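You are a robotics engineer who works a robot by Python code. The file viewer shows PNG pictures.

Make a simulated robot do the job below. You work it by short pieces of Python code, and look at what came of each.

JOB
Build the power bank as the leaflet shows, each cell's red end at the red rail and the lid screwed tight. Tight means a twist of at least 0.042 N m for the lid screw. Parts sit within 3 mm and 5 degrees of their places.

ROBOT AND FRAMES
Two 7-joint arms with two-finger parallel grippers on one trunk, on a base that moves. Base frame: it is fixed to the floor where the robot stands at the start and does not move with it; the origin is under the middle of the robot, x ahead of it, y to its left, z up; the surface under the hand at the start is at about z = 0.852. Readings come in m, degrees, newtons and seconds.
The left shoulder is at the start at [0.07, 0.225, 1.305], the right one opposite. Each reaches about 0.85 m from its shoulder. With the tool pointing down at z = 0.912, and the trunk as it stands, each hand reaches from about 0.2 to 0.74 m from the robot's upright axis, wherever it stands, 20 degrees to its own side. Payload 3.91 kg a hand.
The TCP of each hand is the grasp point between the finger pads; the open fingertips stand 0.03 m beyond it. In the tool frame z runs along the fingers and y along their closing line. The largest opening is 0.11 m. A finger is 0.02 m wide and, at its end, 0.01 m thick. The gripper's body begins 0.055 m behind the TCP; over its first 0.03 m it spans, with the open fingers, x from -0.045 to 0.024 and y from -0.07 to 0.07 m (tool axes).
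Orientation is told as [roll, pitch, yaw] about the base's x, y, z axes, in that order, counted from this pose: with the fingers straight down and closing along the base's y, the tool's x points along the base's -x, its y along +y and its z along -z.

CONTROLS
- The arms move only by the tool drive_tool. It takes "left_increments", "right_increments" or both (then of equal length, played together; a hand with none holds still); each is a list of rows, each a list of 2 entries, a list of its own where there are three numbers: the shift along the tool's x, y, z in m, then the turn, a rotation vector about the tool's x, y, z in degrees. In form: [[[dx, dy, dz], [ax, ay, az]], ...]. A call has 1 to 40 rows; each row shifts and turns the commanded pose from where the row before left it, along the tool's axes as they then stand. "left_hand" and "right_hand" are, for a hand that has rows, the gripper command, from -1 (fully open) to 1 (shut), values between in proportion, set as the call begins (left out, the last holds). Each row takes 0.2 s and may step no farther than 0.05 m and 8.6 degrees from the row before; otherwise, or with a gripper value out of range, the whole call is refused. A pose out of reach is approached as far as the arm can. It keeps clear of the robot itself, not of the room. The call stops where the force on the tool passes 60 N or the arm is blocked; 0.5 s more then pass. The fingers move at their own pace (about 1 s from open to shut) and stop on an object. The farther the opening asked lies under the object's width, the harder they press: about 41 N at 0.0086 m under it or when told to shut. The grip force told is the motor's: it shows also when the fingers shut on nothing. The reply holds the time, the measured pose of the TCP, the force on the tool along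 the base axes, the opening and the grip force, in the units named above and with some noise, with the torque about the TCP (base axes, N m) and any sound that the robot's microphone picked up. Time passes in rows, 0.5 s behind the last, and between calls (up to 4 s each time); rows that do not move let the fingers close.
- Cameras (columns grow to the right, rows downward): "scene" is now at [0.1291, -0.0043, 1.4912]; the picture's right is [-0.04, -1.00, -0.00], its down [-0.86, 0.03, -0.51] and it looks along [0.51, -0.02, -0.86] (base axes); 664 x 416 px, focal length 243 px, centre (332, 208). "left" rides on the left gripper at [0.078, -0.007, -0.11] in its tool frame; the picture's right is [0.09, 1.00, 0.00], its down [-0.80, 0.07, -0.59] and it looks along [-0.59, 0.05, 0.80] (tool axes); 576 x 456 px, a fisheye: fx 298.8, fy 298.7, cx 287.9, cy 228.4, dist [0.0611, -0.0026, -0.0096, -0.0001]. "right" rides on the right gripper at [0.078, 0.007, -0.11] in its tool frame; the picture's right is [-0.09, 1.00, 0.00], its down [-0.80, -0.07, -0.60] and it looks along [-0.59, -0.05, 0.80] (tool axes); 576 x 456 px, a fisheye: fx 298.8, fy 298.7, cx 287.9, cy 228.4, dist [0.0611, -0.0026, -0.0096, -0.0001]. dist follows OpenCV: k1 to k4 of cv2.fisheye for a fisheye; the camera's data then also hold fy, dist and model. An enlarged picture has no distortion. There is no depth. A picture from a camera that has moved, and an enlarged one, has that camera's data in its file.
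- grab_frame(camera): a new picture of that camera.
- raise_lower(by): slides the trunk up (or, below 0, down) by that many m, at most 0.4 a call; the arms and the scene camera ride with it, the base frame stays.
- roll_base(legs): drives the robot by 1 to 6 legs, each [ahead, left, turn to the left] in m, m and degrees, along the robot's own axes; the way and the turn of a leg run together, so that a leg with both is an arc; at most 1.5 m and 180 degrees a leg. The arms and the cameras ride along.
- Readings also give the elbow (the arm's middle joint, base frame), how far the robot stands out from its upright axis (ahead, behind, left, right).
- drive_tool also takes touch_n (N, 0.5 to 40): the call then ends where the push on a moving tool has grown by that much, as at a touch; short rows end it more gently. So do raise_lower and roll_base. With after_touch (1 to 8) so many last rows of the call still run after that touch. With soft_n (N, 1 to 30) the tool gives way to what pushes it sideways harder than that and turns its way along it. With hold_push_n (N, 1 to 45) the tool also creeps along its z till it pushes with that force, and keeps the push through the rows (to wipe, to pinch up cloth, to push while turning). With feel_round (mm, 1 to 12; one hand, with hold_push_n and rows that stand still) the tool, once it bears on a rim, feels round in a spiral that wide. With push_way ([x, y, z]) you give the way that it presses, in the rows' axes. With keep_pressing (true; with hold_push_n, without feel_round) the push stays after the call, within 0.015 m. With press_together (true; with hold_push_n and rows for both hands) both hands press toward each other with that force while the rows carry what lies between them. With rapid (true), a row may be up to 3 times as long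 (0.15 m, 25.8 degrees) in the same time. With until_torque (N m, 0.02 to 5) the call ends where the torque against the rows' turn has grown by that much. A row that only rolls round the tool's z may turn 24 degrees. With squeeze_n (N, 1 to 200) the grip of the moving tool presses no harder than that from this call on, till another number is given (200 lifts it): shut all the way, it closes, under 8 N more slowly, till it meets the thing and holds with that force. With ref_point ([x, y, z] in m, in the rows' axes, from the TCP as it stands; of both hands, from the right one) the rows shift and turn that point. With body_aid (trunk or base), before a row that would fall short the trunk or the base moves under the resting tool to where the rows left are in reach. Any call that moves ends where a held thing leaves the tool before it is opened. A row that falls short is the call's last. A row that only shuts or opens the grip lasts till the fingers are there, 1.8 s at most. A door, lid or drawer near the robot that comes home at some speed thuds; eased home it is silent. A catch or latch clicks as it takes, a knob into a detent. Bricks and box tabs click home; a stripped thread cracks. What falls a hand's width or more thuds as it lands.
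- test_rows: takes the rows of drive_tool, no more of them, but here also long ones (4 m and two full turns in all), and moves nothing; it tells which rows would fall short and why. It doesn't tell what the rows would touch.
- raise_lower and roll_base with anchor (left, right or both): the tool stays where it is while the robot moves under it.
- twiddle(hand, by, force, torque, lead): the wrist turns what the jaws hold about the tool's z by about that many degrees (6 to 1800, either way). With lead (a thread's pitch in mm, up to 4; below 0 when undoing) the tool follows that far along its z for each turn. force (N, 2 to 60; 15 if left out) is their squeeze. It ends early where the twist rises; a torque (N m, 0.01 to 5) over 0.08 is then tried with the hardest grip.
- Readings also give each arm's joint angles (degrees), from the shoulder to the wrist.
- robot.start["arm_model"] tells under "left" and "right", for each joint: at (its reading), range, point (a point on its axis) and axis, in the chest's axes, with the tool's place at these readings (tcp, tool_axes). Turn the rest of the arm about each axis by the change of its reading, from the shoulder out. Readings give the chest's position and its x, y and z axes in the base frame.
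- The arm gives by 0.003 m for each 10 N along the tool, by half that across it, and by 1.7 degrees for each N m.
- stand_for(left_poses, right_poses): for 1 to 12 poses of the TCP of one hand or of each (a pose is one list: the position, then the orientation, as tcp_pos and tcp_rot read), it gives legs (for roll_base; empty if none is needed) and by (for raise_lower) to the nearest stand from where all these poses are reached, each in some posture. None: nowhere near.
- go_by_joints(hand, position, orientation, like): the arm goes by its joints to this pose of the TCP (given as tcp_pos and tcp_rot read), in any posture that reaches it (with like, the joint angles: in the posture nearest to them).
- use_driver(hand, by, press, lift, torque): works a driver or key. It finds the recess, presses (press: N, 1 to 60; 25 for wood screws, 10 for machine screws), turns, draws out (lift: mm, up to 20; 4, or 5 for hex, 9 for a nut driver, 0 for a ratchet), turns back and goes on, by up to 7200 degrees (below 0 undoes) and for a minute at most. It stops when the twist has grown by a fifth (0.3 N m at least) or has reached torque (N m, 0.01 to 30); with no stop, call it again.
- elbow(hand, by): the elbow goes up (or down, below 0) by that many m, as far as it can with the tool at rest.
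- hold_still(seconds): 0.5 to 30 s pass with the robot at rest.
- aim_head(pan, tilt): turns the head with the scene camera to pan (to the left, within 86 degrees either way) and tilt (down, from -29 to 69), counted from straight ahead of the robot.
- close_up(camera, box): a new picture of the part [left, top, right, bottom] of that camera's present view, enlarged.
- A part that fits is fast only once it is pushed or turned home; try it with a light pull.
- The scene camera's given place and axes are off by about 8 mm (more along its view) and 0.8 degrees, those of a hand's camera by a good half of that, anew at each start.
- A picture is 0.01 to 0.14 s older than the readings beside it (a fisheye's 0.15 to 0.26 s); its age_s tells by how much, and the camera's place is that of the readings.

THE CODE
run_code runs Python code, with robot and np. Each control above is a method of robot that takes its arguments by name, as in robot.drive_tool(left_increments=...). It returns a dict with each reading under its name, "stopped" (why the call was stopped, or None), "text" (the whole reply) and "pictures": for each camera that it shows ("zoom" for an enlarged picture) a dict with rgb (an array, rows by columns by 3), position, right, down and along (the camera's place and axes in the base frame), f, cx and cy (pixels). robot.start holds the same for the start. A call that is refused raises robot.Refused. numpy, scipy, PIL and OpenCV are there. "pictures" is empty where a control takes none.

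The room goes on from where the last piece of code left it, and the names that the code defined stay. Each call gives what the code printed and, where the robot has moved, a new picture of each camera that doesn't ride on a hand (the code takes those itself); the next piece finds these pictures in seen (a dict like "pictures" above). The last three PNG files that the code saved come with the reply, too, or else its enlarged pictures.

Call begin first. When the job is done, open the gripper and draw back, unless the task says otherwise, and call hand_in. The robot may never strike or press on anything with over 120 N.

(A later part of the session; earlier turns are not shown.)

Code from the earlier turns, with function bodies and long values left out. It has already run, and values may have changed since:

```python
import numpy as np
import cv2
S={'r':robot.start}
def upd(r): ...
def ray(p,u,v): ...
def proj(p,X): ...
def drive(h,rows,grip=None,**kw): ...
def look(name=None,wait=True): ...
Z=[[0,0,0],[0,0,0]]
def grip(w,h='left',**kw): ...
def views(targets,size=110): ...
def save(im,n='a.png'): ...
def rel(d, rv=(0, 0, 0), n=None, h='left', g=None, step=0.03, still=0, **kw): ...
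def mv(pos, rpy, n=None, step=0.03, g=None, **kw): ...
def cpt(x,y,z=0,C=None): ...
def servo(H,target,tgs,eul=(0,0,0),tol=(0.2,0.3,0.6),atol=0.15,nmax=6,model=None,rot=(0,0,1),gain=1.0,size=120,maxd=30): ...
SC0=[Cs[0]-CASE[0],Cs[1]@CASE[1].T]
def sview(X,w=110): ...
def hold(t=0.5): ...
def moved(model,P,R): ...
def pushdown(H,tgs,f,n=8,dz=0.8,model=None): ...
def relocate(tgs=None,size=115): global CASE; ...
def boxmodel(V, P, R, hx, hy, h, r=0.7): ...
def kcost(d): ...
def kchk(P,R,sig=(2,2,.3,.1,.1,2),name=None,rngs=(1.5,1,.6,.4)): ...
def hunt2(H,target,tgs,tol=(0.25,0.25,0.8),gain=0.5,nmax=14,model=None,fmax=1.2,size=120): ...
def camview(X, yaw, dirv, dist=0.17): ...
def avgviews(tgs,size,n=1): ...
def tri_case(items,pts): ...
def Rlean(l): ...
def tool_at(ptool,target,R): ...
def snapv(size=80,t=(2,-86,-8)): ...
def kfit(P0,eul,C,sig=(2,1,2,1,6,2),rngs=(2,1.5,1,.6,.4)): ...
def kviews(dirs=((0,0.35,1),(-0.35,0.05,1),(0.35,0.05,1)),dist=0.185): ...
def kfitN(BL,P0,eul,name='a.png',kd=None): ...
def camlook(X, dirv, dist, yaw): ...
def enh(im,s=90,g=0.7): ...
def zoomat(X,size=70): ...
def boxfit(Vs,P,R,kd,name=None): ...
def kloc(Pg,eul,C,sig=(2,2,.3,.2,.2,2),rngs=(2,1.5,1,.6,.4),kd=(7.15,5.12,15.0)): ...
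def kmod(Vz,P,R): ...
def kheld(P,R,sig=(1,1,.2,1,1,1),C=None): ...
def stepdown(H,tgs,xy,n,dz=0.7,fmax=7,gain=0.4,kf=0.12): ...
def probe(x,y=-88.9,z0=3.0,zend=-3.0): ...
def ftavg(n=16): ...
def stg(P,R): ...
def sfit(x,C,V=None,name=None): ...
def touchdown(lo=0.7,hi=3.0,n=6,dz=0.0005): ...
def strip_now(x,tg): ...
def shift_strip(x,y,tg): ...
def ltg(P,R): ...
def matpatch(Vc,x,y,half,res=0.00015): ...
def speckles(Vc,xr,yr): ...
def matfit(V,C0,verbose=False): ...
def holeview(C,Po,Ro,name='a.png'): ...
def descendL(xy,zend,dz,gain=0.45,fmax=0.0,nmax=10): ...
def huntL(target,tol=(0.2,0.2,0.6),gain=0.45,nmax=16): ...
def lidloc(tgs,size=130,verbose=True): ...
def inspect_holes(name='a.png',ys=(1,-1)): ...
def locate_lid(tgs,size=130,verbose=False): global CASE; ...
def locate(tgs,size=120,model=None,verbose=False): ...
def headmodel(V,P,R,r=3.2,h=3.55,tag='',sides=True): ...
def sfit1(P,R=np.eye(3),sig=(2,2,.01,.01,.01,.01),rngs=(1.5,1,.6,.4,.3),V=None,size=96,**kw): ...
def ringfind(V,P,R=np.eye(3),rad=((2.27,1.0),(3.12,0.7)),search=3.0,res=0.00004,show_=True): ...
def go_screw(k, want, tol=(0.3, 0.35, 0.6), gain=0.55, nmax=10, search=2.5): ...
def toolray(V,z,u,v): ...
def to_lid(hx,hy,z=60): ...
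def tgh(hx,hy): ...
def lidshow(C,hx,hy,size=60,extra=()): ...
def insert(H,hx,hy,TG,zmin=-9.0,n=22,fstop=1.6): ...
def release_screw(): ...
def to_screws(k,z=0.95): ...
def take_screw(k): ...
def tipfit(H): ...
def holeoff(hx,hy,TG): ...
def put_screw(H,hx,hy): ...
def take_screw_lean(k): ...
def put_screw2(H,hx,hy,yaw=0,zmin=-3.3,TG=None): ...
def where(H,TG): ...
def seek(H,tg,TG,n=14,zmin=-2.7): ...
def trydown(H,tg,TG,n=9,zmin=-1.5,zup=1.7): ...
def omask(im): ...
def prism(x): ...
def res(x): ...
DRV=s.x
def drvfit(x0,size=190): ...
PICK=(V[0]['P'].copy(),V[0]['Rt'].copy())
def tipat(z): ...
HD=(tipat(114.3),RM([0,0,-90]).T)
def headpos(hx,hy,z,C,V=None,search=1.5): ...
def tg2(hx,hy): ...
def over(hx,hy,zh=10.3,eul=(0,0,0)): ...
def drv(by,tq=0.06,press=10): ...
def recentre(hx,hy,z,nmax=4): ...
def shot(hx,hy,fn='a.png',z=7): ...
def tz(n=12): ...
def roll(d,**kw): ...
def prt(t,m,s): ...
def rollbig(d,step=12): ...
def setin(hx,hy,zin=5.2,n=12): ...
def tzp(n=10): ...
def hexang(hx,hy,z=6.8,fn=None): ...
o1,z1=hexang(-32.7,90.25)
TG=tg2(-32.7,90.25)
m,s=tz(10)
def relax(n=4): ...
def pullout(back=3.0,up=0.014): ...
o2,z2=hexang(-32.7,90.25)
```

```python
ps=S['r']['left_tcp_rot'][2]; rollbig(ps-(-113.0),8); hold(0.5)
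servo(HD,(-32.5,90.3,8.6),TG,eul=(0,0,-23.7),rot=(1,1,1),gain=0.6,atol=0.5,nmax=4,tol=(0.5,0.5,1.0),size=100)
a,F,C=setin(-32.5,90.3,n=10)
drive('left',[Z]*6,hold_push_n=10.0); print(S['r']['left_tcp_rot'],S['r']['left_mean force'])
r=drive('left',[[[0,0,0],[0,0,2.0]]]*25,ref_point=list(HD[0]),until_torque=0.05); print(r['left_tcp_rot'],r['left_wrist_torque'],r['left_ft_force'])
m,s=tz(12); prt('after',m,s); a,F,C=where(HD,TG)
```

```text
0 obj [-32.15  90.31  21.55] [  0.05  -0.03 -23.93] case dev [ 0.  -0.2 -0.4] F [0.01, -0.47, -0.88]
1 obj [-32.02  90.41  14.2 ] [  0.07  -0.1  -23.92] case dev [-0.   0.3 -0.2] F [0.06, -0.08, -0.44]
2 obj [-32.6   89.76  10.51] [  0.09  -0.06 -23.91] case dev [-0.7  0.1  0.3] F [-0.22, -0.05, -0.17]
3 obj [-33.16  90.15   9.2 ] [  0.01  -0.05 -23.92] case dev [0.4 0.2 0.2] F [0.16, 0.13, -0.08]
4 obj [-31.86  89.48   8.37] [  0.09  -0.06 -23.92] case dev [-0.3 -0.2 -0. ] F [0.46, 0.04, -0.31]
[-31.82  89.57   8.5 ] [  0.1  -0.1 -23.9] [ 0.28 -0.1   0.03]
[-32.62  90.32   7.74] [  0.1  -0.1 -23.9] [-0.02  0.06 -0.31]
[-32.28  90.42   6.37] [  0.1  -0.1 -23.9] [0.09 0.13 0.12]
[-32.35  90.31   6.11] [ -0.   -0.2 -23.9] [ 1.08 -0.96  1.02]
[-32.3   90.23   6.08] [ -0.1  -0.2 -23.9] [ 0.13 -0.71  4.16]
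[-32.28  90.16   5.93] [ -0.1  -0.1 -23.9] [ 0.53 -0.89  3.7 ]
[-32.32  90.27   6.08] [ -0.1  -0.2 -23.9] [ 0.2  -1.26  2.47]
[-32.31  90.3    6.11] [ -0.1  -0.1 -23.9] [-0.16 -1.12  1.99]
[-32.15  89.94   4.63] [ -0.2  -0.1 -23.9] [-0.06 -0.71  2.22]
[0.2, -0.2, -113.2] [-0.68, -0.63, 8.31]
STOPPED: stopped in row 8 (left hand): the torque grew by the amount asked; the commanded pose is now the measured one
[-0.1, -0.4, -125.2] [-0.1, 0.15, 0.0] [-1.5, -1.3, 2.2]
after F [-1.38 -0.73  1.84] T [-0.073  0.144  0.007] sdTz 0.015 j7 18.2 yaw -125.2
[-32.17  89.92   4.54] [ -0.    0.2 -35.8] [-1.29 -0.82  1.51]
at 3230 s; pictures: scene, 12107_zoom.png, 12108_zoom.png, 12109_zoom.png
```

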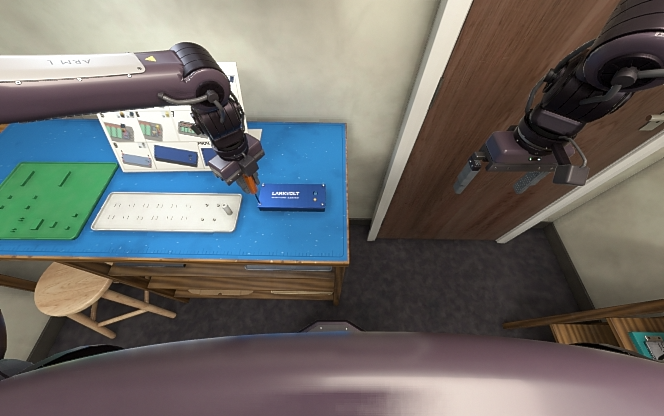

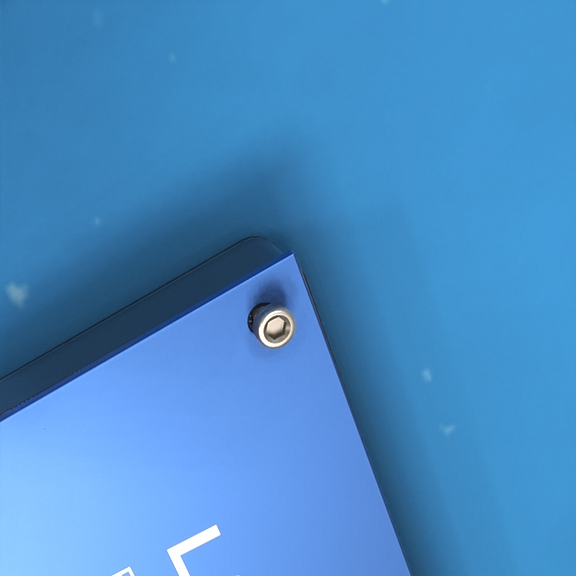

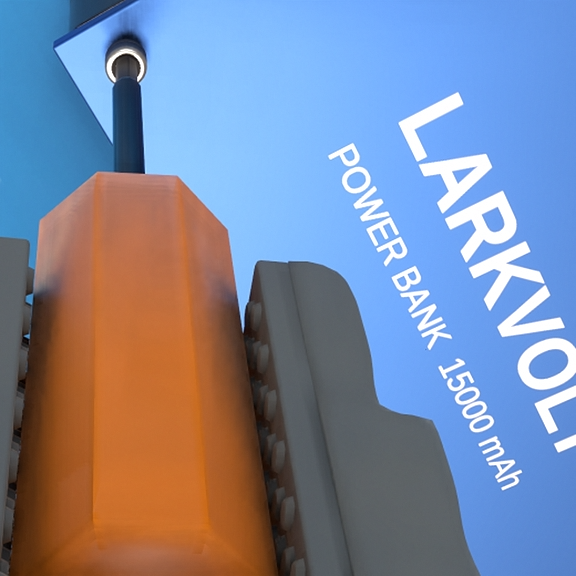

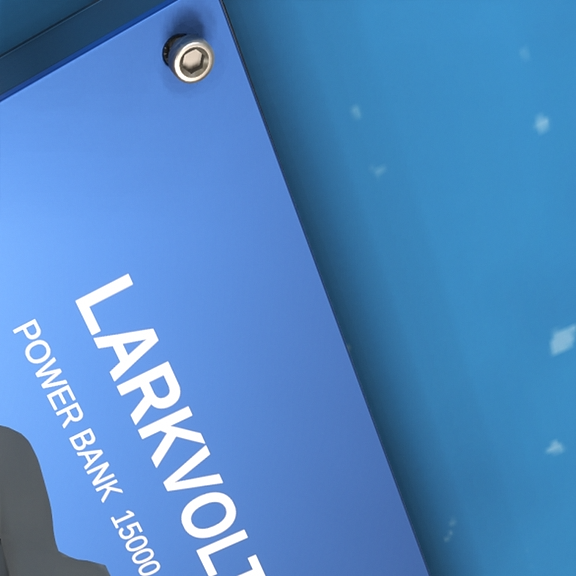

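```python
def tturn(d,step,tq,push=None):
    n=int(round(abs(d)/step)); y0=S['r']['left_tcp_rot'][2]
    kw={} if push is None else dict(hold_push_n=push)
    r=upd(robot.drive_tool(left_increments=[[[0,0,0],[0,0,np.sign(d)*step]]]*n,ref_point=list(HD[0]),until_torque=tq,**kw))
    L=r['text'].split('\n'); ex=[l for l in L if not l.split(':')[0].startswith(('left','right','clock','trunk','robot','stands','chest','head','stopped'))]
    print('turn',d,'step',step,'tq',tq,'yaw',y0,'->',r['left_tcp_rot'][2],'STOP' if r['stopped'] else 'no stop',(r['stopped'] or '')[:20],r['left_wrist_torque'],r['left_ft_force'],ex); return r
relax(3)
r=tturn(-8,0.4,0.05)
r=tturn(12,0.3,0.05); m,s=tz(8); prt('',m,s)
if not r['stopped']: r=tturn(8,0.3,0.05); m,s=tz(8); prt('',m,s)
shot(-32.7,90.25)
```

```text
turn -8 step 0.4 tq 0.05 yaw -125.2 -> -117.5 no stop  [0.04, 0.03, -0.01] [0.6, 0.2, 1.1] []
turn 12 step 0.3 tq 0.05 yaw -117.5 -> -129.5 no stop  [0.02, 0.21, 0.02] [-1.5, 0.3, 1.0] []
 F [-1.27  0.13  2.05] T [ 0.012  0.156 -0.001] sdTz 0.019 j7 13.6 yaw -129.5
turn 8 step 0.3 tq 0.05 yaw -129.5 -> -134.8 STOP stopped in row 19 (l [0.04, -0.04, 0.02] [0.2, 0.1, -2.1] []
 F [-0.22  0.2  -0.98] T [ 0.036 -0.003  0.011] sdTz 0.017 j7 8.6 yaw -134.8
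[-32.25  90.05   4.97] [ -0.2  -0.1 -45.3] [-0.27  0.4  -0.62]
case [ 526.  -446.4  874.1] [-179.74    0.3  -179.56]
at 3259 s; pictures: scene, a.png
```

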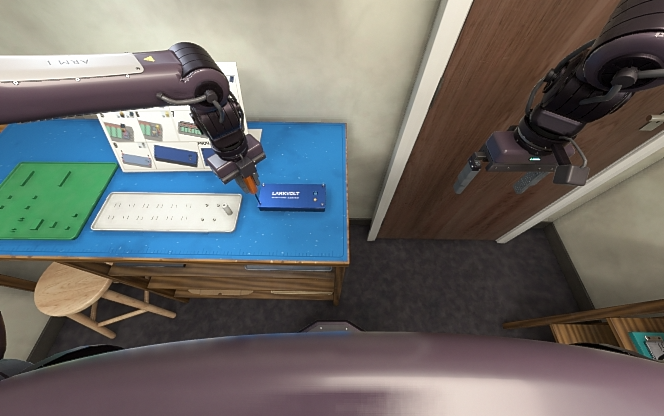

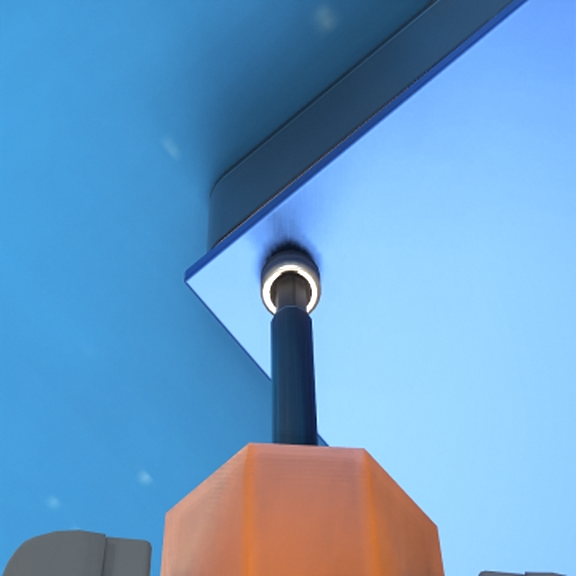

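```python
drive('left',[Z]*4,hold_push_n=8.0)
for i in range(5):
    roll(4,hold_push_n=8.0); m,s=tz(10); prt(i,m,s)
    if m[5]>0.06: break
drive('left',[Z]*3,hold_push_n=2.0)
print(pullout(6.0,0.017)); hold(0.5); print(S['r']['left_tcp_rot'])
o3,z3=hexang(-32.7,90.25); save(np.hstack([cv2.resize(o,(600,600),interpolation=cv2.INTER_CUBIC) for o in (o2,o3)]),'a.png'); save(z3,'b.png')
for k in range(3):
    r=tturn(12,0.3,0.05); r=tturn(-12,0.3,0.03)
```

```text
0 F [-0.51  0.67  5.79] T [0.09  0.055 0.034] sdTz 0.022 j7 4.9 yaw -138.8
1 F [-1.01  0.33  7.89] T [0.074 0.115 0.036] sdTz 0.016 j7 0.7 yaw -142.7
2 F [-0.73  0.83  6.06] T [0.111 0.069 0.026] sdTz 0.027 j7 -2.7 yaw -146.6
3 F [-1.21  0.77  8.15] T [0.123 0.116 0.016] sdTz 0.016 j7 -7.2 yaw -150.8
4 F [0.09 0.95 5.72] T [ 0.145 -0.019  0.014] sdTz 0.014 j7 -10.3 yaw -154.4
relax [0.67 0.19 2.07]
0 0.0 [-0.4, -0.43, -0.67] -148.7
1 0.1 [0.39, -0.74, -3.82] -148.7
2 1.2 [0.5, -0.72, -4.17] -146.2
3 -0.8 [0.47, -0.21, -4.2] -143.8
4 1.8 [0.41, -0.53, -4.14] -141.3
5 1.1 [0.18, 0.06, -3.75] -138.8
6 0.9 [-0.28, -0.24, -3.58] -136.2
7 -0.1 [0.01, 0.06, -3.28] -133.8
8 -0.1 [0.0, -0.57, -2.77] -131.1
9 -0.5 [-0.81, 0.47, -0.32] -128.7
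10 -0.3 [-0.54, -0.36, -1.45] -128.8
11 1.3 [0.06, -0.3, -0.35] -128.8
12 4.3 [0.4, 0.09, -0.58] -128.8
13 6.7 [0.23, 0.33, -0.48] -128.8
26.0
[0.6, -0.1, -128.8]
head [-32.02  90.41   6.8 ]
turn 12 step 0.3 tq 0.05 yaw -128.8 -> -140.9 no stop  [-0.04, 0.0, 0.0] [0.5, 0.3, 0.0] []
turn -12 step 0.3 tq 0.03 yaw -140.9 -> -128.5 no stop  [-0.02, -0.01, 0.02] [-0.1, 0.1, -0.5] []
turn 12 step 0.3 tq 0.05 yaw -128.5 -> -140.6 no stop  [0.03, 0.0, -0.01] [-0.2, 0.2, 0.0] []
turn -12 step 0.3 tq 0.03 yaw -140.6 -> -128.4 no stop  [0.05, -0.01, -0.01] [0.7, 0.9, -0.1] []
turn 12 step 0.3 tq 0.05 yaw -128.4 -> -140.5 no stop  [-0.02, 0.02, 0.0] [0.0, 0.0, -0.2] []
turn -12 step 0.3 tq 0.03 yaw -140.5 -> -128.8 no stop  [0.02, 0.04, 0.01] [-0.4, 0.2, -0.3] []
at 3384 s; pictures: scene, a.png, b.png
```

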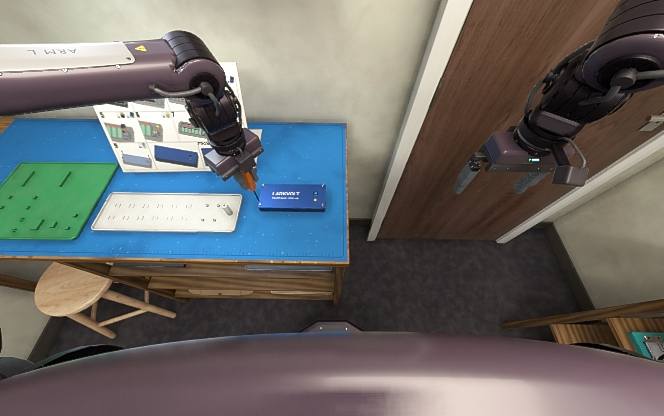

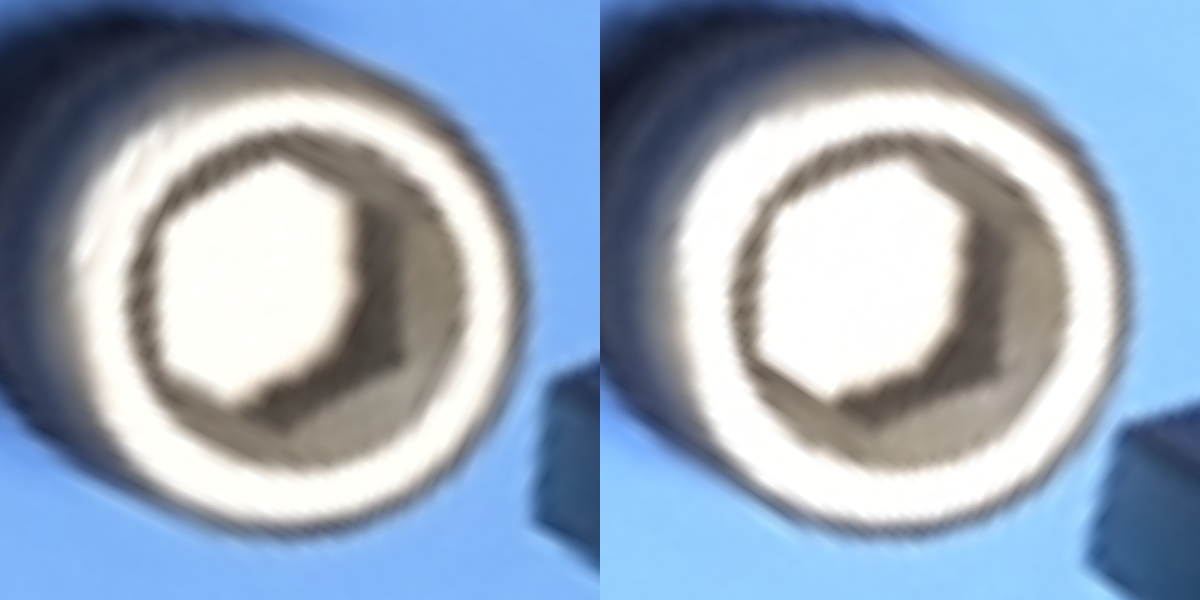

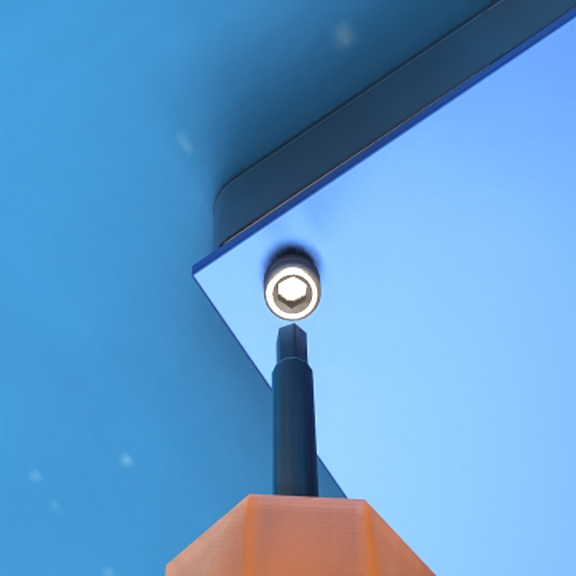

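```python
rel([0,0,0.01],n=3); ps=S['r']['left_tcp_rot'][2]; rollbig(ps+90,8); hold(0.5)
a=over(32.7,-90.25)
r=drv(1500,0.05); shot(32.7,-90.25,'c.png')
```

```text
head [ 32.06 -90.69  10.3 ] 1.48
0 obj [ 31.93 -91.17  19.2 ] [-0.23  0.32  0.18] case dev [-0.1  0.4 -1.1] F [0.03, -0.1, -0.67]
1 obj [ 32.16 -90.2   17.39] [-0.09 -0.1   0.22] case dev [-0.  -0.2 -0.3] F [0.06, 0.31, -0.32]
2 obj [ 32.03 -90.42  15.48] [-0.12 -0.01  0.2 ] case dev [-0.5  0.2  0. ] F [-0.06, -0.08, -0.3]
3 obj [ 32.02 -90.71  14.91] [-0.1  -0.08  0.23] case dev [-0.2  0.   0.3] F [0.16, -0.19, -0.57]
dt 58.9 stopped: the bit has found no recess | ['turned: 372.0', 'stopped: the bit has found no recess'] [] [0.5594, -0.5336, 0.9966] [-0.1, 0.4, 54.5] -129.2 [0.2, 0.7, -0.2] [-0.03, 0.01, 0.03]
[ 33.61 -87.63   8.38] [  0.6  -0.2 144.1] [ 0.06 -0.17 -0.36]
case [ 524.  -446.2  873.6] [-179.87    0.32 -179.8 ]
at 3456 s; pictures: scene, a.png, b.png, c.png
```

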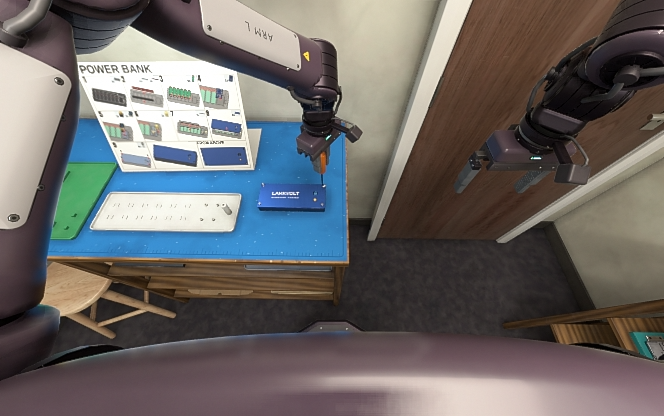

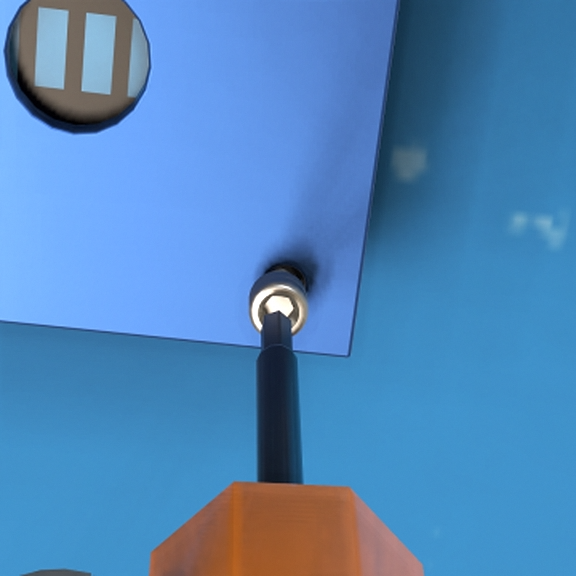

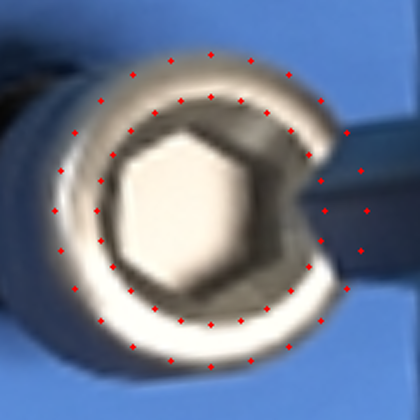

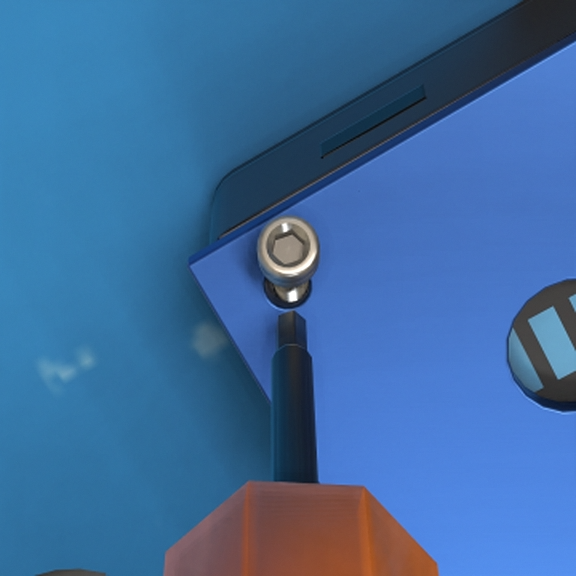

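```python
rel([0.001,0.0015,0.002],n=2); rel([0,0,0.022],n=6); hold(0.5)
SV=[]
V,C=locate(tg2(32.7,-90.25),100); Vq=views([cpt(32.7,-90.25,8,C)],60); SV.append((Vq,C))
for k in range(3):
    rollbig(-50,8); hold(0.6); V,C=locate(tg2(32.7,-90.25),100); Vq=views([cpt(32.7,-90.25,8,C)],60); SV.append((Vq,C)); print(S['r']['left_tcp_rot'])
save(np.hstack([v[0][1]['rgb'][100:476,120:456] for v in SV]),'a.png')
Vs=sview(cpt(32.7,-90.25,8)+SC0[0],60); save(Vs[0]['rgb'],'b.png')
```

```text
[0.1, 0.5, 104.5]
[0.4, 0.0, 154.4]
[0.5, -0.1, -155.8]
at 3470 s; pictures: scene, a.png, b.png
```

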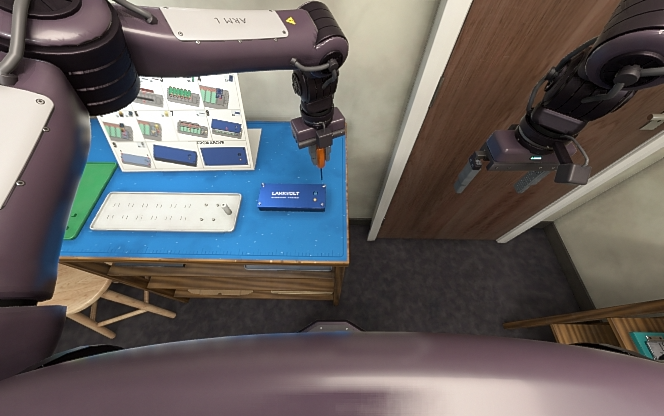

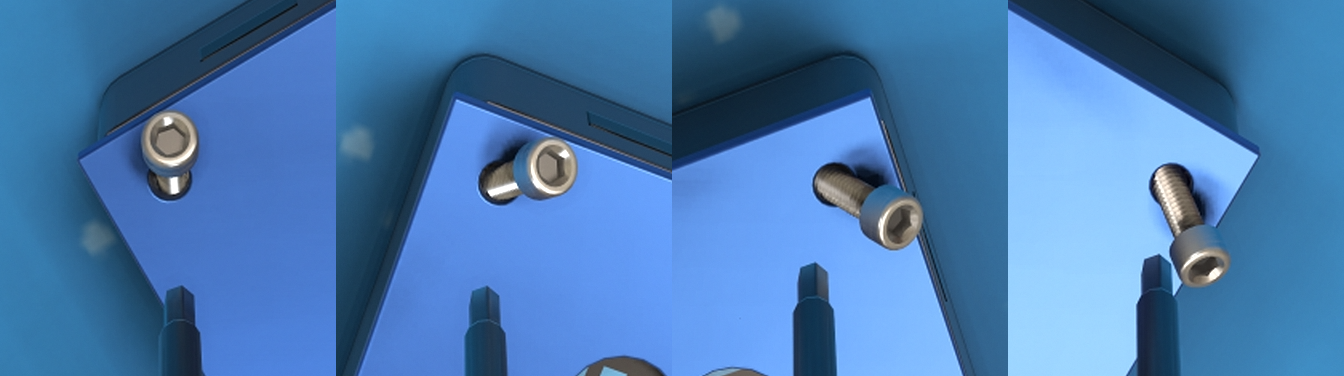

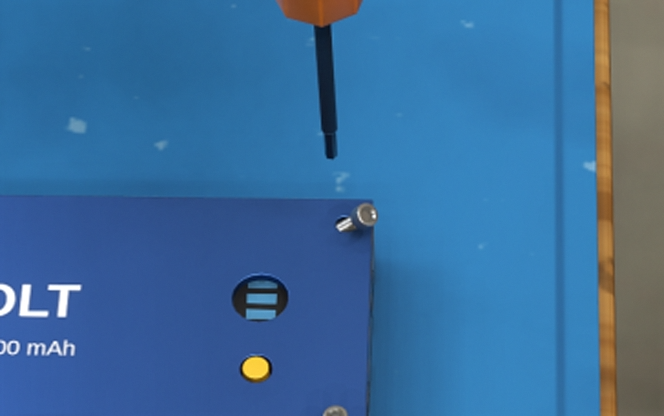

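```python
def tri(rays):
    A=np.zeros((3,3)); b=np.zeros(3)
    for o,d in rays: M=np.eye(3)-np.outer(d,d); A+=M; b+=M@o
    X=np.linalg.solve(A,b); return X,[round(float(np.linalg.norm((np.eye(3)-np.outer(d,d))@(X-o)))*1000,2) for o,d in rays]
rays=[]
for (Vq,C),(u,v) in zip(SV,[(290,239),(335,267),(345,323),(317,368)]):
    o,d=ray(Vq[1],u,v); rays.append((C[1].T@(o-C[0]),C[1].T@d))
X,e=tri(rays); HEADX=X*1000; print(HEADX,e)
rel([0,0,0.02],n=3); ps=S['r']['left_tcp_rot'][2]; rollbig(ps+113.5,8)
mv([0.50,-0.36,1.05],PICK[1],step=0.025); mv(PICK[0]+[0,0,0.075],PICK[1],step=0.02); mv(PICK[0]+[0,0,0.064],PICK[1],step=0.01); hold(0.7)
HV=[]
for dy in (0,-55,110):
    if dy: rollbig(dy,8); hold(0.7)
    V=views([np.array([0.476,-0.2645,0.901])],72); HV.append(V)
rollbig(-55,8); hold(0.5)
save(np.hstack([v[1]['rgb'][138:438,138:438] for v in HV]),'a.png')
```

```text
[ 29.1237 -96.756   13.1568] [0.16, 0.08, 0.26, 0.22]
at 3489 s; pictures: scene, a.png
```

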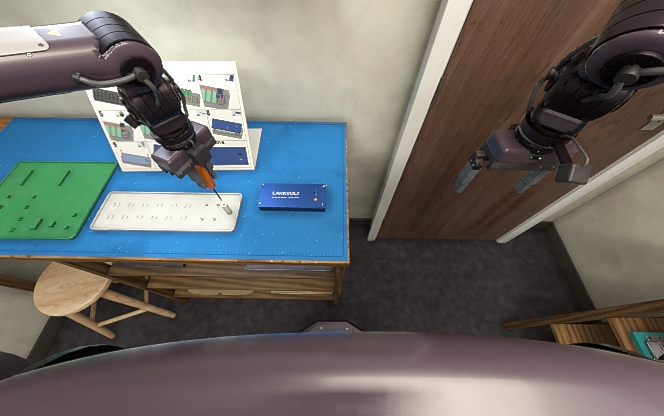

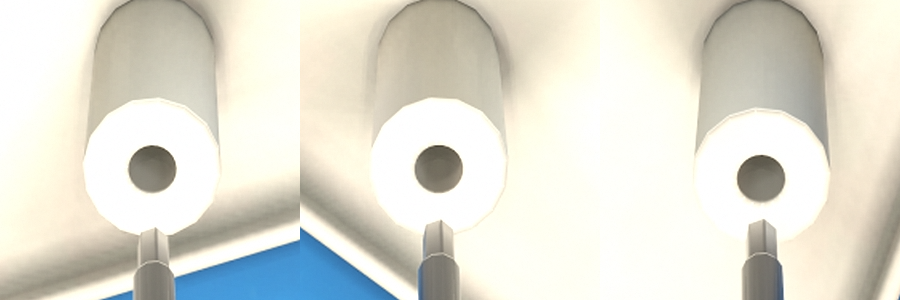

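```python
def blob(v,guess):
    g=cv2.GaussianBlur(v['rgb'].astype(np.float32).mean(2),(0,0),1); m=(g<205).astype(np.uint8); m=cv2.morphologyEx(m,cv2.MORPH_OPEN,np.ones((5,5),np.uint8))
    n,l,st,c=cv2.connectedComponentsWithStats(m); ok=[k for k in range(1,n) if 900<st[k,4]<3200]; k=min(ok,key=lambda k:np.linalg.norm(c[k]-guess)); return c[k],st[k,2:4]
rays=[]
for V in HV:
    c,wh=blob(V[1],np.array([288,305])); print(c,wh); rays.append(ray(V[1],*c))
XH,e=tri(rays); print(XH*1000,e)
p=look(); V=views([p['P']+p['Rt']@HD[0]],72); print(proj(V[1],V[0]['P']+V[0]['Rt']@HD[0])); save(cv2.resize(V[1]['rgb'][208:368,208:368],(640,640),interpolation=cv2.INTER_CUBIC),'a.png')
# handle's axis at the pick, at the holder's top
print((PICK[0]+PICK[1]@np.array([-0.0008,0.0001,0.069]))*1000)
```

```text
[289.8559 306.5434] [49 48]
[276.2054 306.3677] [49 48]
[298.5689 316.1689] [49 49]
[ 475.2646 -265.6136  901.4981] [0.88, 0.19, 0.83]
[[284.3 297.1]]
[ 475.9931 -265.8696  900.8378]
at 3490 s; pictures: scene, a.png
```

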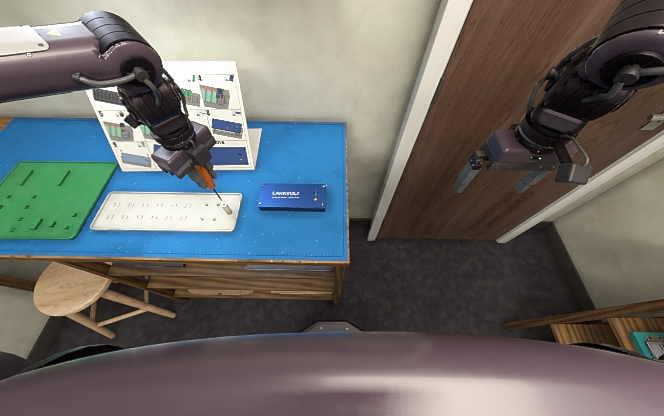

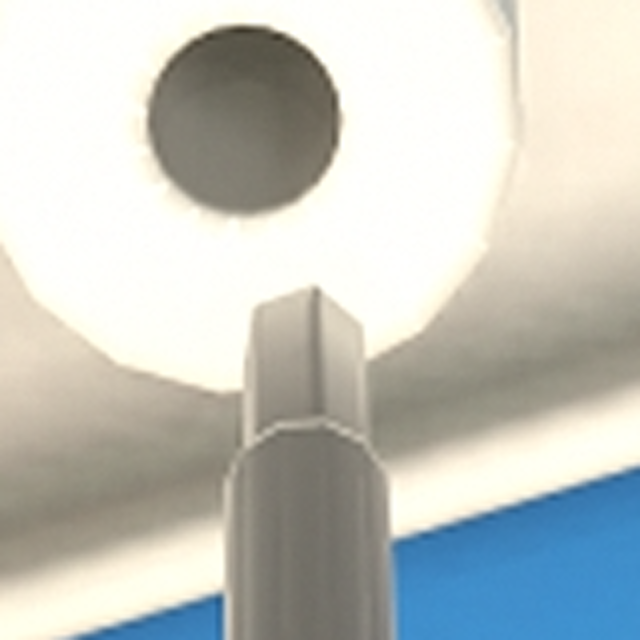

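```python
def holeat():
    V=views([XH],72); u=proj(V[1],XH)[0]; c,wh=blob(V[1],u); o,d=ray(V[1],*c); X=o+d*(0.9012-o[2])/d[2]; p=V[0]
    return X,p['P']+p['Rt']@HD[0],wh,V
for i in range(8):
    X,T,wh,V=holeat(); ex=(X-T)*1000; print(i,ex.round(2),wh,S['r']['left_mean force'])
    if np.linalg.norm(ex[:2])<0.45 and ex[2]>-9.5: break
    rel(np.r_[ex[:2]*0.55,(ex[2]+8)*0.7]/1000,step=0.004)
XH=X.copy()
for i in range(16):
    p=look(); T=p['P']+p['Rt']@HD[0]; ex=(XH-T)*1000; F=np.array(S['r']['left_mean force']); print(i,ex.round(2),F)
    if ex[2]>14 or F[2]>2.5: break
    d=np.clip(ex[:2]*0.35,-.4,.4) if ex[2]<8 else np.clip(0.25*np.where(abs(F[:2])>0.6,F[:2],0)+ex[:2]*0.2,-.4,.4)
    rel(np.r_[d,-2.0 if np.linalg.norm(ex[:2])<0.8 or ex[2]>1 or ex[2]<-4 else 0]/1000,n=2)
V=views([XH],96); save(V[1]['rgb'],'a.png')
```

```text
0 [ -1.57   1.36 -17.24] [50 49] [0.22, -0.44, -0.56]
Traceback (most recent call last):
  File "code249", line 5, in <module>
    X,T,wh,V=holeat(); ex=(X-T)*1000; print(i,ex.round(2),wh,S['r']['left_mean force'])
             ~~~~~~^^
  File "code249", line 2, in holeat
    V=views([XH],72); u=proj(V[1],XH)[0]; c,wh=blob(V[1],u); o,d=ray(V[1],*c); X=o+d*(0.9012-o[2])/d[2]; p=V[0]
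                                               ~~~~^^^^^^^^
  File "code248", line 3, in blob
    n,l,st,c=cv2.connectedComponentsWithStats(m); ok=[k for k in range(1,n) if 900<st[k,4]<3200]; k=min(ok,key=lambda k:np.linalg.norm(c[k]-guess)); return c[k],st[k,2:4]
                                                                                                    ~~~^^^^^^^^^^^^^^^^^^^^^^^^^^^^^^^^^^^^^^^^^^^^
ValueError: min() iterable argument is empty
at 3492 s; pictures: scene, 12414_zoom.png, 12418_zoom.png
```

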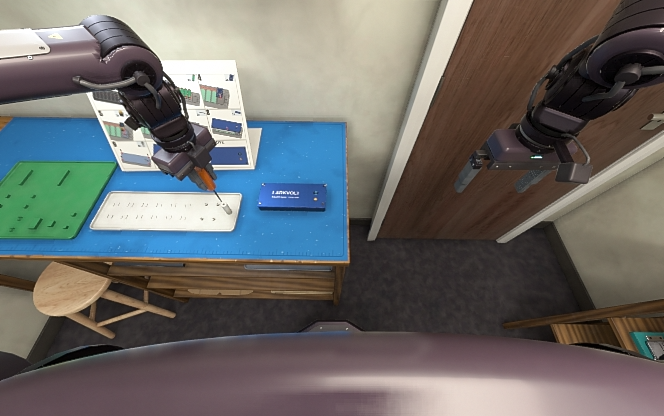

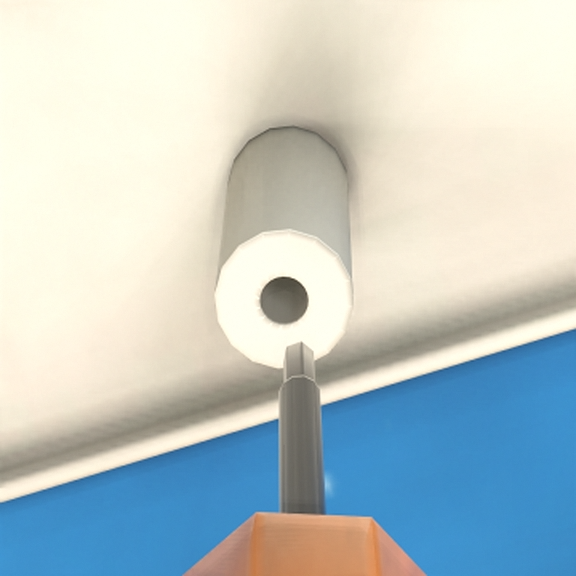

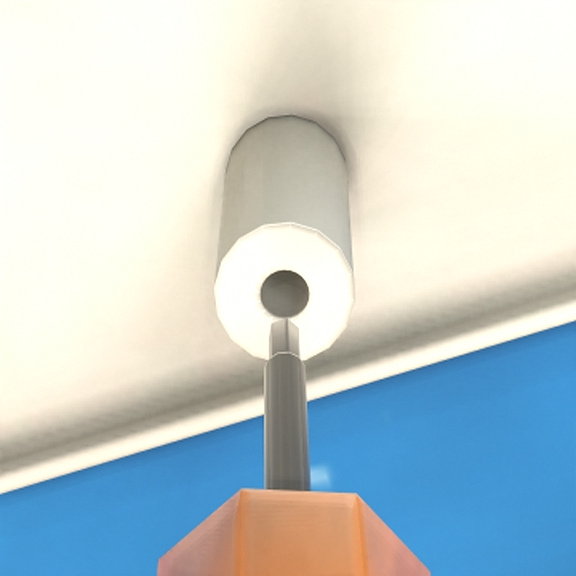

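```python
XH[2]=0.9012
def holeat():
    V=views([XH],72); X,im,q=ringfind(V,XH,np.eye(3),rad=((2.68,1.0),),search=1.8); p=V[0]
    return X,p['P']+p['Rt']@HD[0],round(q,2),V
for i in range(20):
    X,T,q,V=holeat(); ex=(X-T)*1000; F=np.array(S['r']['left_mean force']); print(i,ex.round(2),q,F,(X*1000).round(1))
    if ex[2]>15 or F[2]>2.5: break
    d=np.clip(ex[:2]*0.4,-.5,.5)
    if ex[2]>1: d=np.clip(0.2*np.where(abs(F[:2])>0.6,F[:2],0)+np.clip(ex[:2],-.6,.6)*0.3,-.4,.4)
    rel(np.r_[d,-2.0 if np.linalg.norm(ex[:2])<0.7 or ex[2]>1 or ex[2]<-4.5 else 0]/1000,n=2)
V=views([XH],96); save(V[1]['rgb'],'a.png')
```

```text
0 [  0.14   0.55 -12.06] 2.73 [ 0.03 -0.09 -0.06] [ 475.5 -265.4  901.2]
1 [ 0.98  0.64 -9.11] 2.93 [-0.35  0.51 -0.1 ] [ 474.9 -264.6  901.2]
2 [ 0.54  0.45 -7.29] 2.65 [ 0.37 -0.18 -0.37] [ 474.6 -265.7  901.2]
3 [-0.06 -0.41 -4.51] 2.24 [-0.24 -0.25 -0.48] [ 475.8 -265.1  901.2]
4 [ 0.46 -1.06 -5.17] 2.26 [ 0.14 -0.07 -0.61] [ 474.5 -265.8  901.2]
5 [-0.17  0.31 -1.13] 2.15 [-0.15 -0.32 -0.54] [ 475.  -264.6  901.2]
6 [-0.76  1.26  0.53] 1.99 [ 0.12 -0.1  -0.66] [ 476.1 -265.6  901.2]
7 [-1.05  0.16  0.56] 1.81 [-0.06 -0.05 -0.47] [ 475.  -265.5  901.2]
8 [-0.08  0.3   0.65] 1.7 [-0.18  0.   -0.69] [ 475.8 -265.1  901.2]
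9 [0.52 0.25 2.27] 1.76 [ 0.15 -0.12 -0.61] [ 474.9 -265.7  901.2]
10 [1.17 0.02 4.07] 1.91 [ 0.08  0.19 -0.29] [ 475.5 -264.9  901.2]
11 [-0.33  0.08  7.28] 1.66 [-0.02 -0.1  -0.82] [ 474.7 -265.5  901.2]
12 [-0.29  0.53  9.21] 1.58 [-0.04 -0.22  0.12] [ 475.7 -265.5  901.2]
13 [ 1.47  0.7  12.  ] 1.88 [ 0.41  0.19 -0.18] [ 475.1 -265.5  901.2]
14 [ 0.48 -0.33 12.49] 1.56 [ 0.51 -1.21 -0.23] [ 475.4 -265.9  901.2]
15 [ 0.47 -0.34 12.61] 1.52 [-0.19  0.47  3.97] [ 475.4 -265.6  901.2]
at 3510 s; pictures: scene, a.png
```

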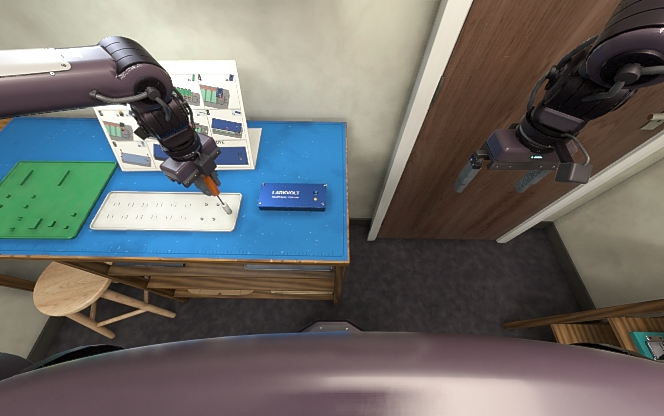

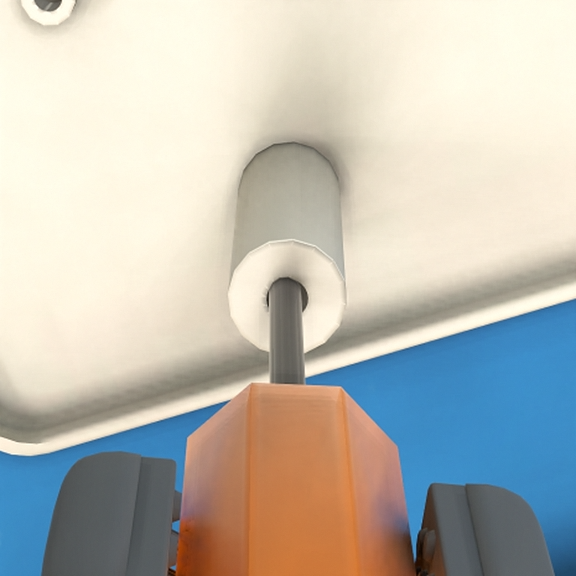

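```python
for i in range(34):
    X,T,q,V=holeat() if i==0 or ex[2]<30 else (XH,look()['P']+look(wait=False)['Rt']@HD[0],0,None)
    ex=(X-T)*1000; F=np.array(S['r']['left_mean force']); print(i,ex.round(2),q,F)
    if ex[2]>42.5: break
    if F[2]>2.0:
        if ex[2]>40: break
        rel(np.r_[np.clip(ex[:2]*0.5,-.4,.4),1.3]/1000,n=2); continue
    if ex[2]<13.5: d=np.clip(ex[:2]*0.4,-.4,.4); dz=-1.6 if np.linalg.norm(ex[:2])<0.55 else 0
    else: d=np.clip(0.25*np.where(abs(F[:2])>0.6,F[:2],0),-.5,.5); dz=-2.5 if ex[2]<39 else -1.2
    rel(np.r_[d,dz]/1000,n=2)
V=views([XH],130); save(V[1]['rgb'],'a.png'); print(V[0]['P'],PICK[0])
```

```text
0 [ 0.45 -0.31 12.62] 1.53 [-0.31  0.57  4.08]
1 [ 0.33  0.05 12.64] 1.52 [-0.1   0.38  2.02]
2 [ 0.05  0.06 12.36] 1.47 [ 0.17  0.41 -0.54]
3 [ 0.07  0.22 12.76] 1.51 [-1.22  0.12  1.43]
4 [-0.    0.36 13.22] 1.52 [-1.95  0.27  4.55]
5 [-0.02  0.43 13.19] 1.56 [-1.13  0.02  2.08]
6 [-0.04  0.43 12.98] 1.54 [-0.61 -0.65  1.62]
7 [-0.01  0.4  13.01] 1.54 [-0.58 -1.51  4.23]
8 [ 0.11  0.44 13.29] 1.5 [-0.61 -1.45  2.17]
9 [ 0.24  0.27 13.12] 1.44 [-0.87 -0.65 -1.12]
10 [ 0.19  0.28 13.12] 1.43 [-0.75 -1.13  1.52]
11 [ 0.21  0.29 13.11] 1.42 [-0.74 -1.39  3.65]
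12 [ 0.14  0.13 12.67] 1.38 [-0.24 -1.68 -0.85]
13 [ 0.2   0.17 12.98] 1.46 [-1.17 -0.78  3.28]
14 [ 0.26  0.37 13.46] 1.45 [-0.86 -0.99  1.89]
15 [ 0.2   0.07 12.72] 1.45 [-1.21 -0.35  4.25]
16 [ 0.25  0.28 13.16] 1.45 [-1.08 -2.03  2.14]
17 [ 0.24  0.12 12.74] 1.54 [-0.86 -1.83 -1.01]
18 [ 0.26 -0.31 13.31] 1.53 [ 0.12 -1.28  3.01]
19 [ 0.41 -0.31 12.75] 1.49 [ 0.71 -0.74 -0.77]
20 [ 0.37 -0.36 12.75] 1.45 [-0.05 -1.51  0.93]
21 [ 0.33  0.17 13.03] 1.43 [-1.68 -1.3   5.98]
22 [ 0.19  0.11 12.75] 1.64 [-0.95 -1.22  4.21]
23 [ 0.38 -0.38 12.65] 1.63 [-1.02 -1.72 -0.66]
24 [ 0.2  -0.08 12.4 ] 1.56 [-0.23 -0.63  3.03]
25 [ 0.19  0.06 12.89] 1.7 [-0.5  -1.59  1.99]
26 [ 0.17  0.04 12.87] 1.61 [-0.66 -1.32  4.22]
27 [ 0.24  0.1  12.85] 1.58 [-1.5  -1.67  1.88]
28 [ 0.25 -0.38 12.84] 1.55 [-1.16 -1.75  4.07]
29 [ 0.23 -0.47 12.66] 1.53 [-1.8  -1.08  3.88]
30 [-0.76  0.21 13.44] 1.74 [-1.1  -0.73 -0.54]
31 [-0.82 -0.15 13.12] 1.36 [ 0.25 -1.54  0.86]
32 [-0.73 -0.19 13.12] 1.44 [ 1.1  -1.25  1.56]
33 [-0.24  0.63 13.2 ] 1.9 [ 0.25 -0.16 -0.32]
[ 0.4774 -0.2643  1.0025] [ 0.4771 -0.2654  0.9698]
at 3547 s; pictures: scene, a.png
```

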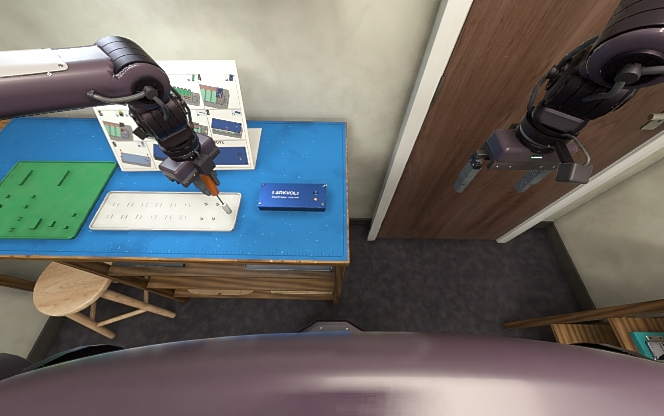

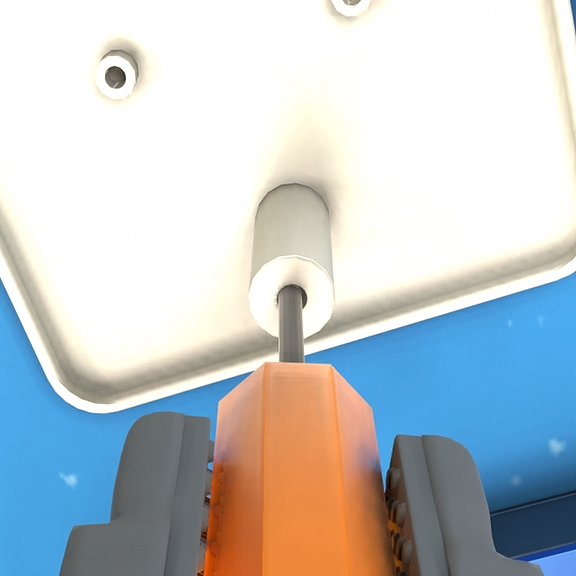

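```python
blocked=0
for i in range(26):
    p=look(); T=p['P']+p['Rt']@HD[0]; dep=(0.9012-T[2])*1000; F=np.array(S['r']['left_mean force']); print(i,round(dep,1),(T[:2]*1000).round(1),F)
    if dep>44: break
    if F[2]>2.5:
        blocked+=1
        if dep>40 or blocked>3: break
        rel(np.r_[np.clip(F[:2]*0.35,-.6,.6),1.3]/1000,n=2); continue
    d=np.clip(0.3*np.where(abs(F[:2])>0.6,F[:2],0),-.5,.5); dz=-1.8 if dep<16 or dep>39 else -3.0
    rel(np.r_[d,dz]/1000,n=2)
V=views([XH],130); save(V[1]['rgb'],'a.png'); print(V[0]['P'],PICK[0])
```

```text
0 13.0 [ 475.7 -264.7] [ 0.42 -1.3  -0.71]
1 14.4 [ 476.6 -264.7] [ 0.17 -0.06 -0.4 ]
2 17.3 [ 476.6 -264.6] [ 0.08  0.11 -0.41]
3 19.3 [ 475.5 -265.3] [-0.15 -0.3  -0.15]
4 22.7 [ 476.2 -265.8] [-0.13  0.05 -0.38]
5 25.8 [ 476.5 -264.2] [ 0.78 -0.91 -0.19]
6 28.6 [ 476.3 -265.4] [-0.22 -0.02 -0.81]
7 31.3 [ 476.2 -264.6] [-0.3   0.46 -0.64]
8 34.4 [ 476.7 -263.9] [ 0.35 -0.08 -0.48]
9 37.9 [ 476.2 -264.2] [ 0.82 -0.29 -0.39]
10 41.8 [ 476.  -264.6] [-0.39 -0.3  -0.7 ]
11 42.8 [ 476.6 -264.4] [-0.82 -0.31 -0.38]
12 43.5 [ 476.9 -265.2] [-0.42 -0.41 -0.11]
13 45.4 [ 475.9 -265.2] [-0.32 -0.32  0.92]
[ 0.4779 -0.2651  0.9701] [ 0.4771 -0.2654  0.9698]
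at 3563 s; pictures: scene, a.png
```

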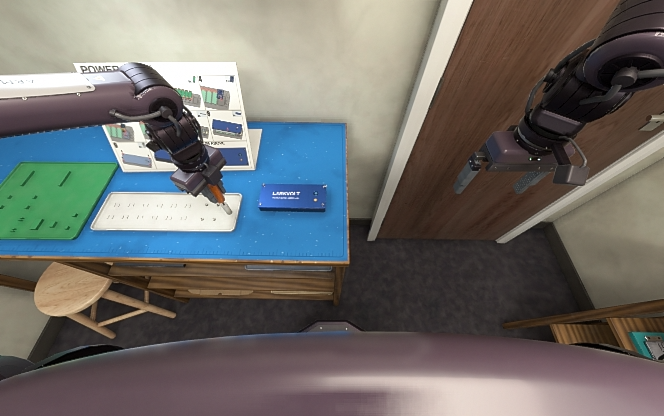

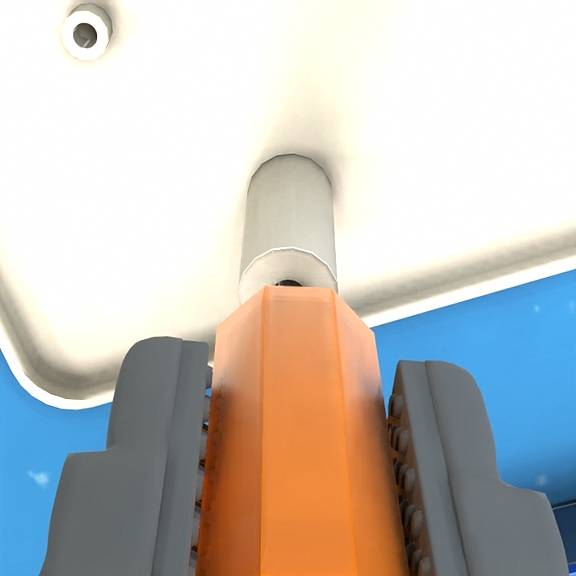

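```python
grip(0.04); hold(0.6); drive('left',[[[0,0,-0.01],[0,0,0]]]*7); hold(0.5); x4,V=drvfit(DRV); save(V[1]['rgb'],'c.png')
rel([0,0,0.05],n=3); grip(0.016)
X=cpt(*HEADX); mv([X[0]-0.02,-0.42,1.085],[0,0,-118.6],step=0.03); mv([X[0],X[1],0.97],[0,0,-118.6],step=0.025); mv(X+[0,0,0.05],[0,0,-118.6],step=0.015); hold(0.7)
SV=[]
for dy in (0,75,75):
    if dy: rollbig(dy,8); hold(0.7)
    V,C=locate(tg2(32.7,-90.25),120); Vq=views([cpt(31,-93,8,C)],72); SV.append((Vq,C))
rollbig(-150,8)
save(np.hstack([v[0][1]['rgb'][88:488,88:488] for v in SV]),'a.png')
```

```text
top in tool [-0.96  0.1  46.94] axis [0.83 0.14] x [ 477.1 -265.7  992.3] [ 1.37  0.48 -1.47] res 0.62 [-0.38, 0.06, 0.23]
at 3590 s; pictures: scene, c.png, a.png
```

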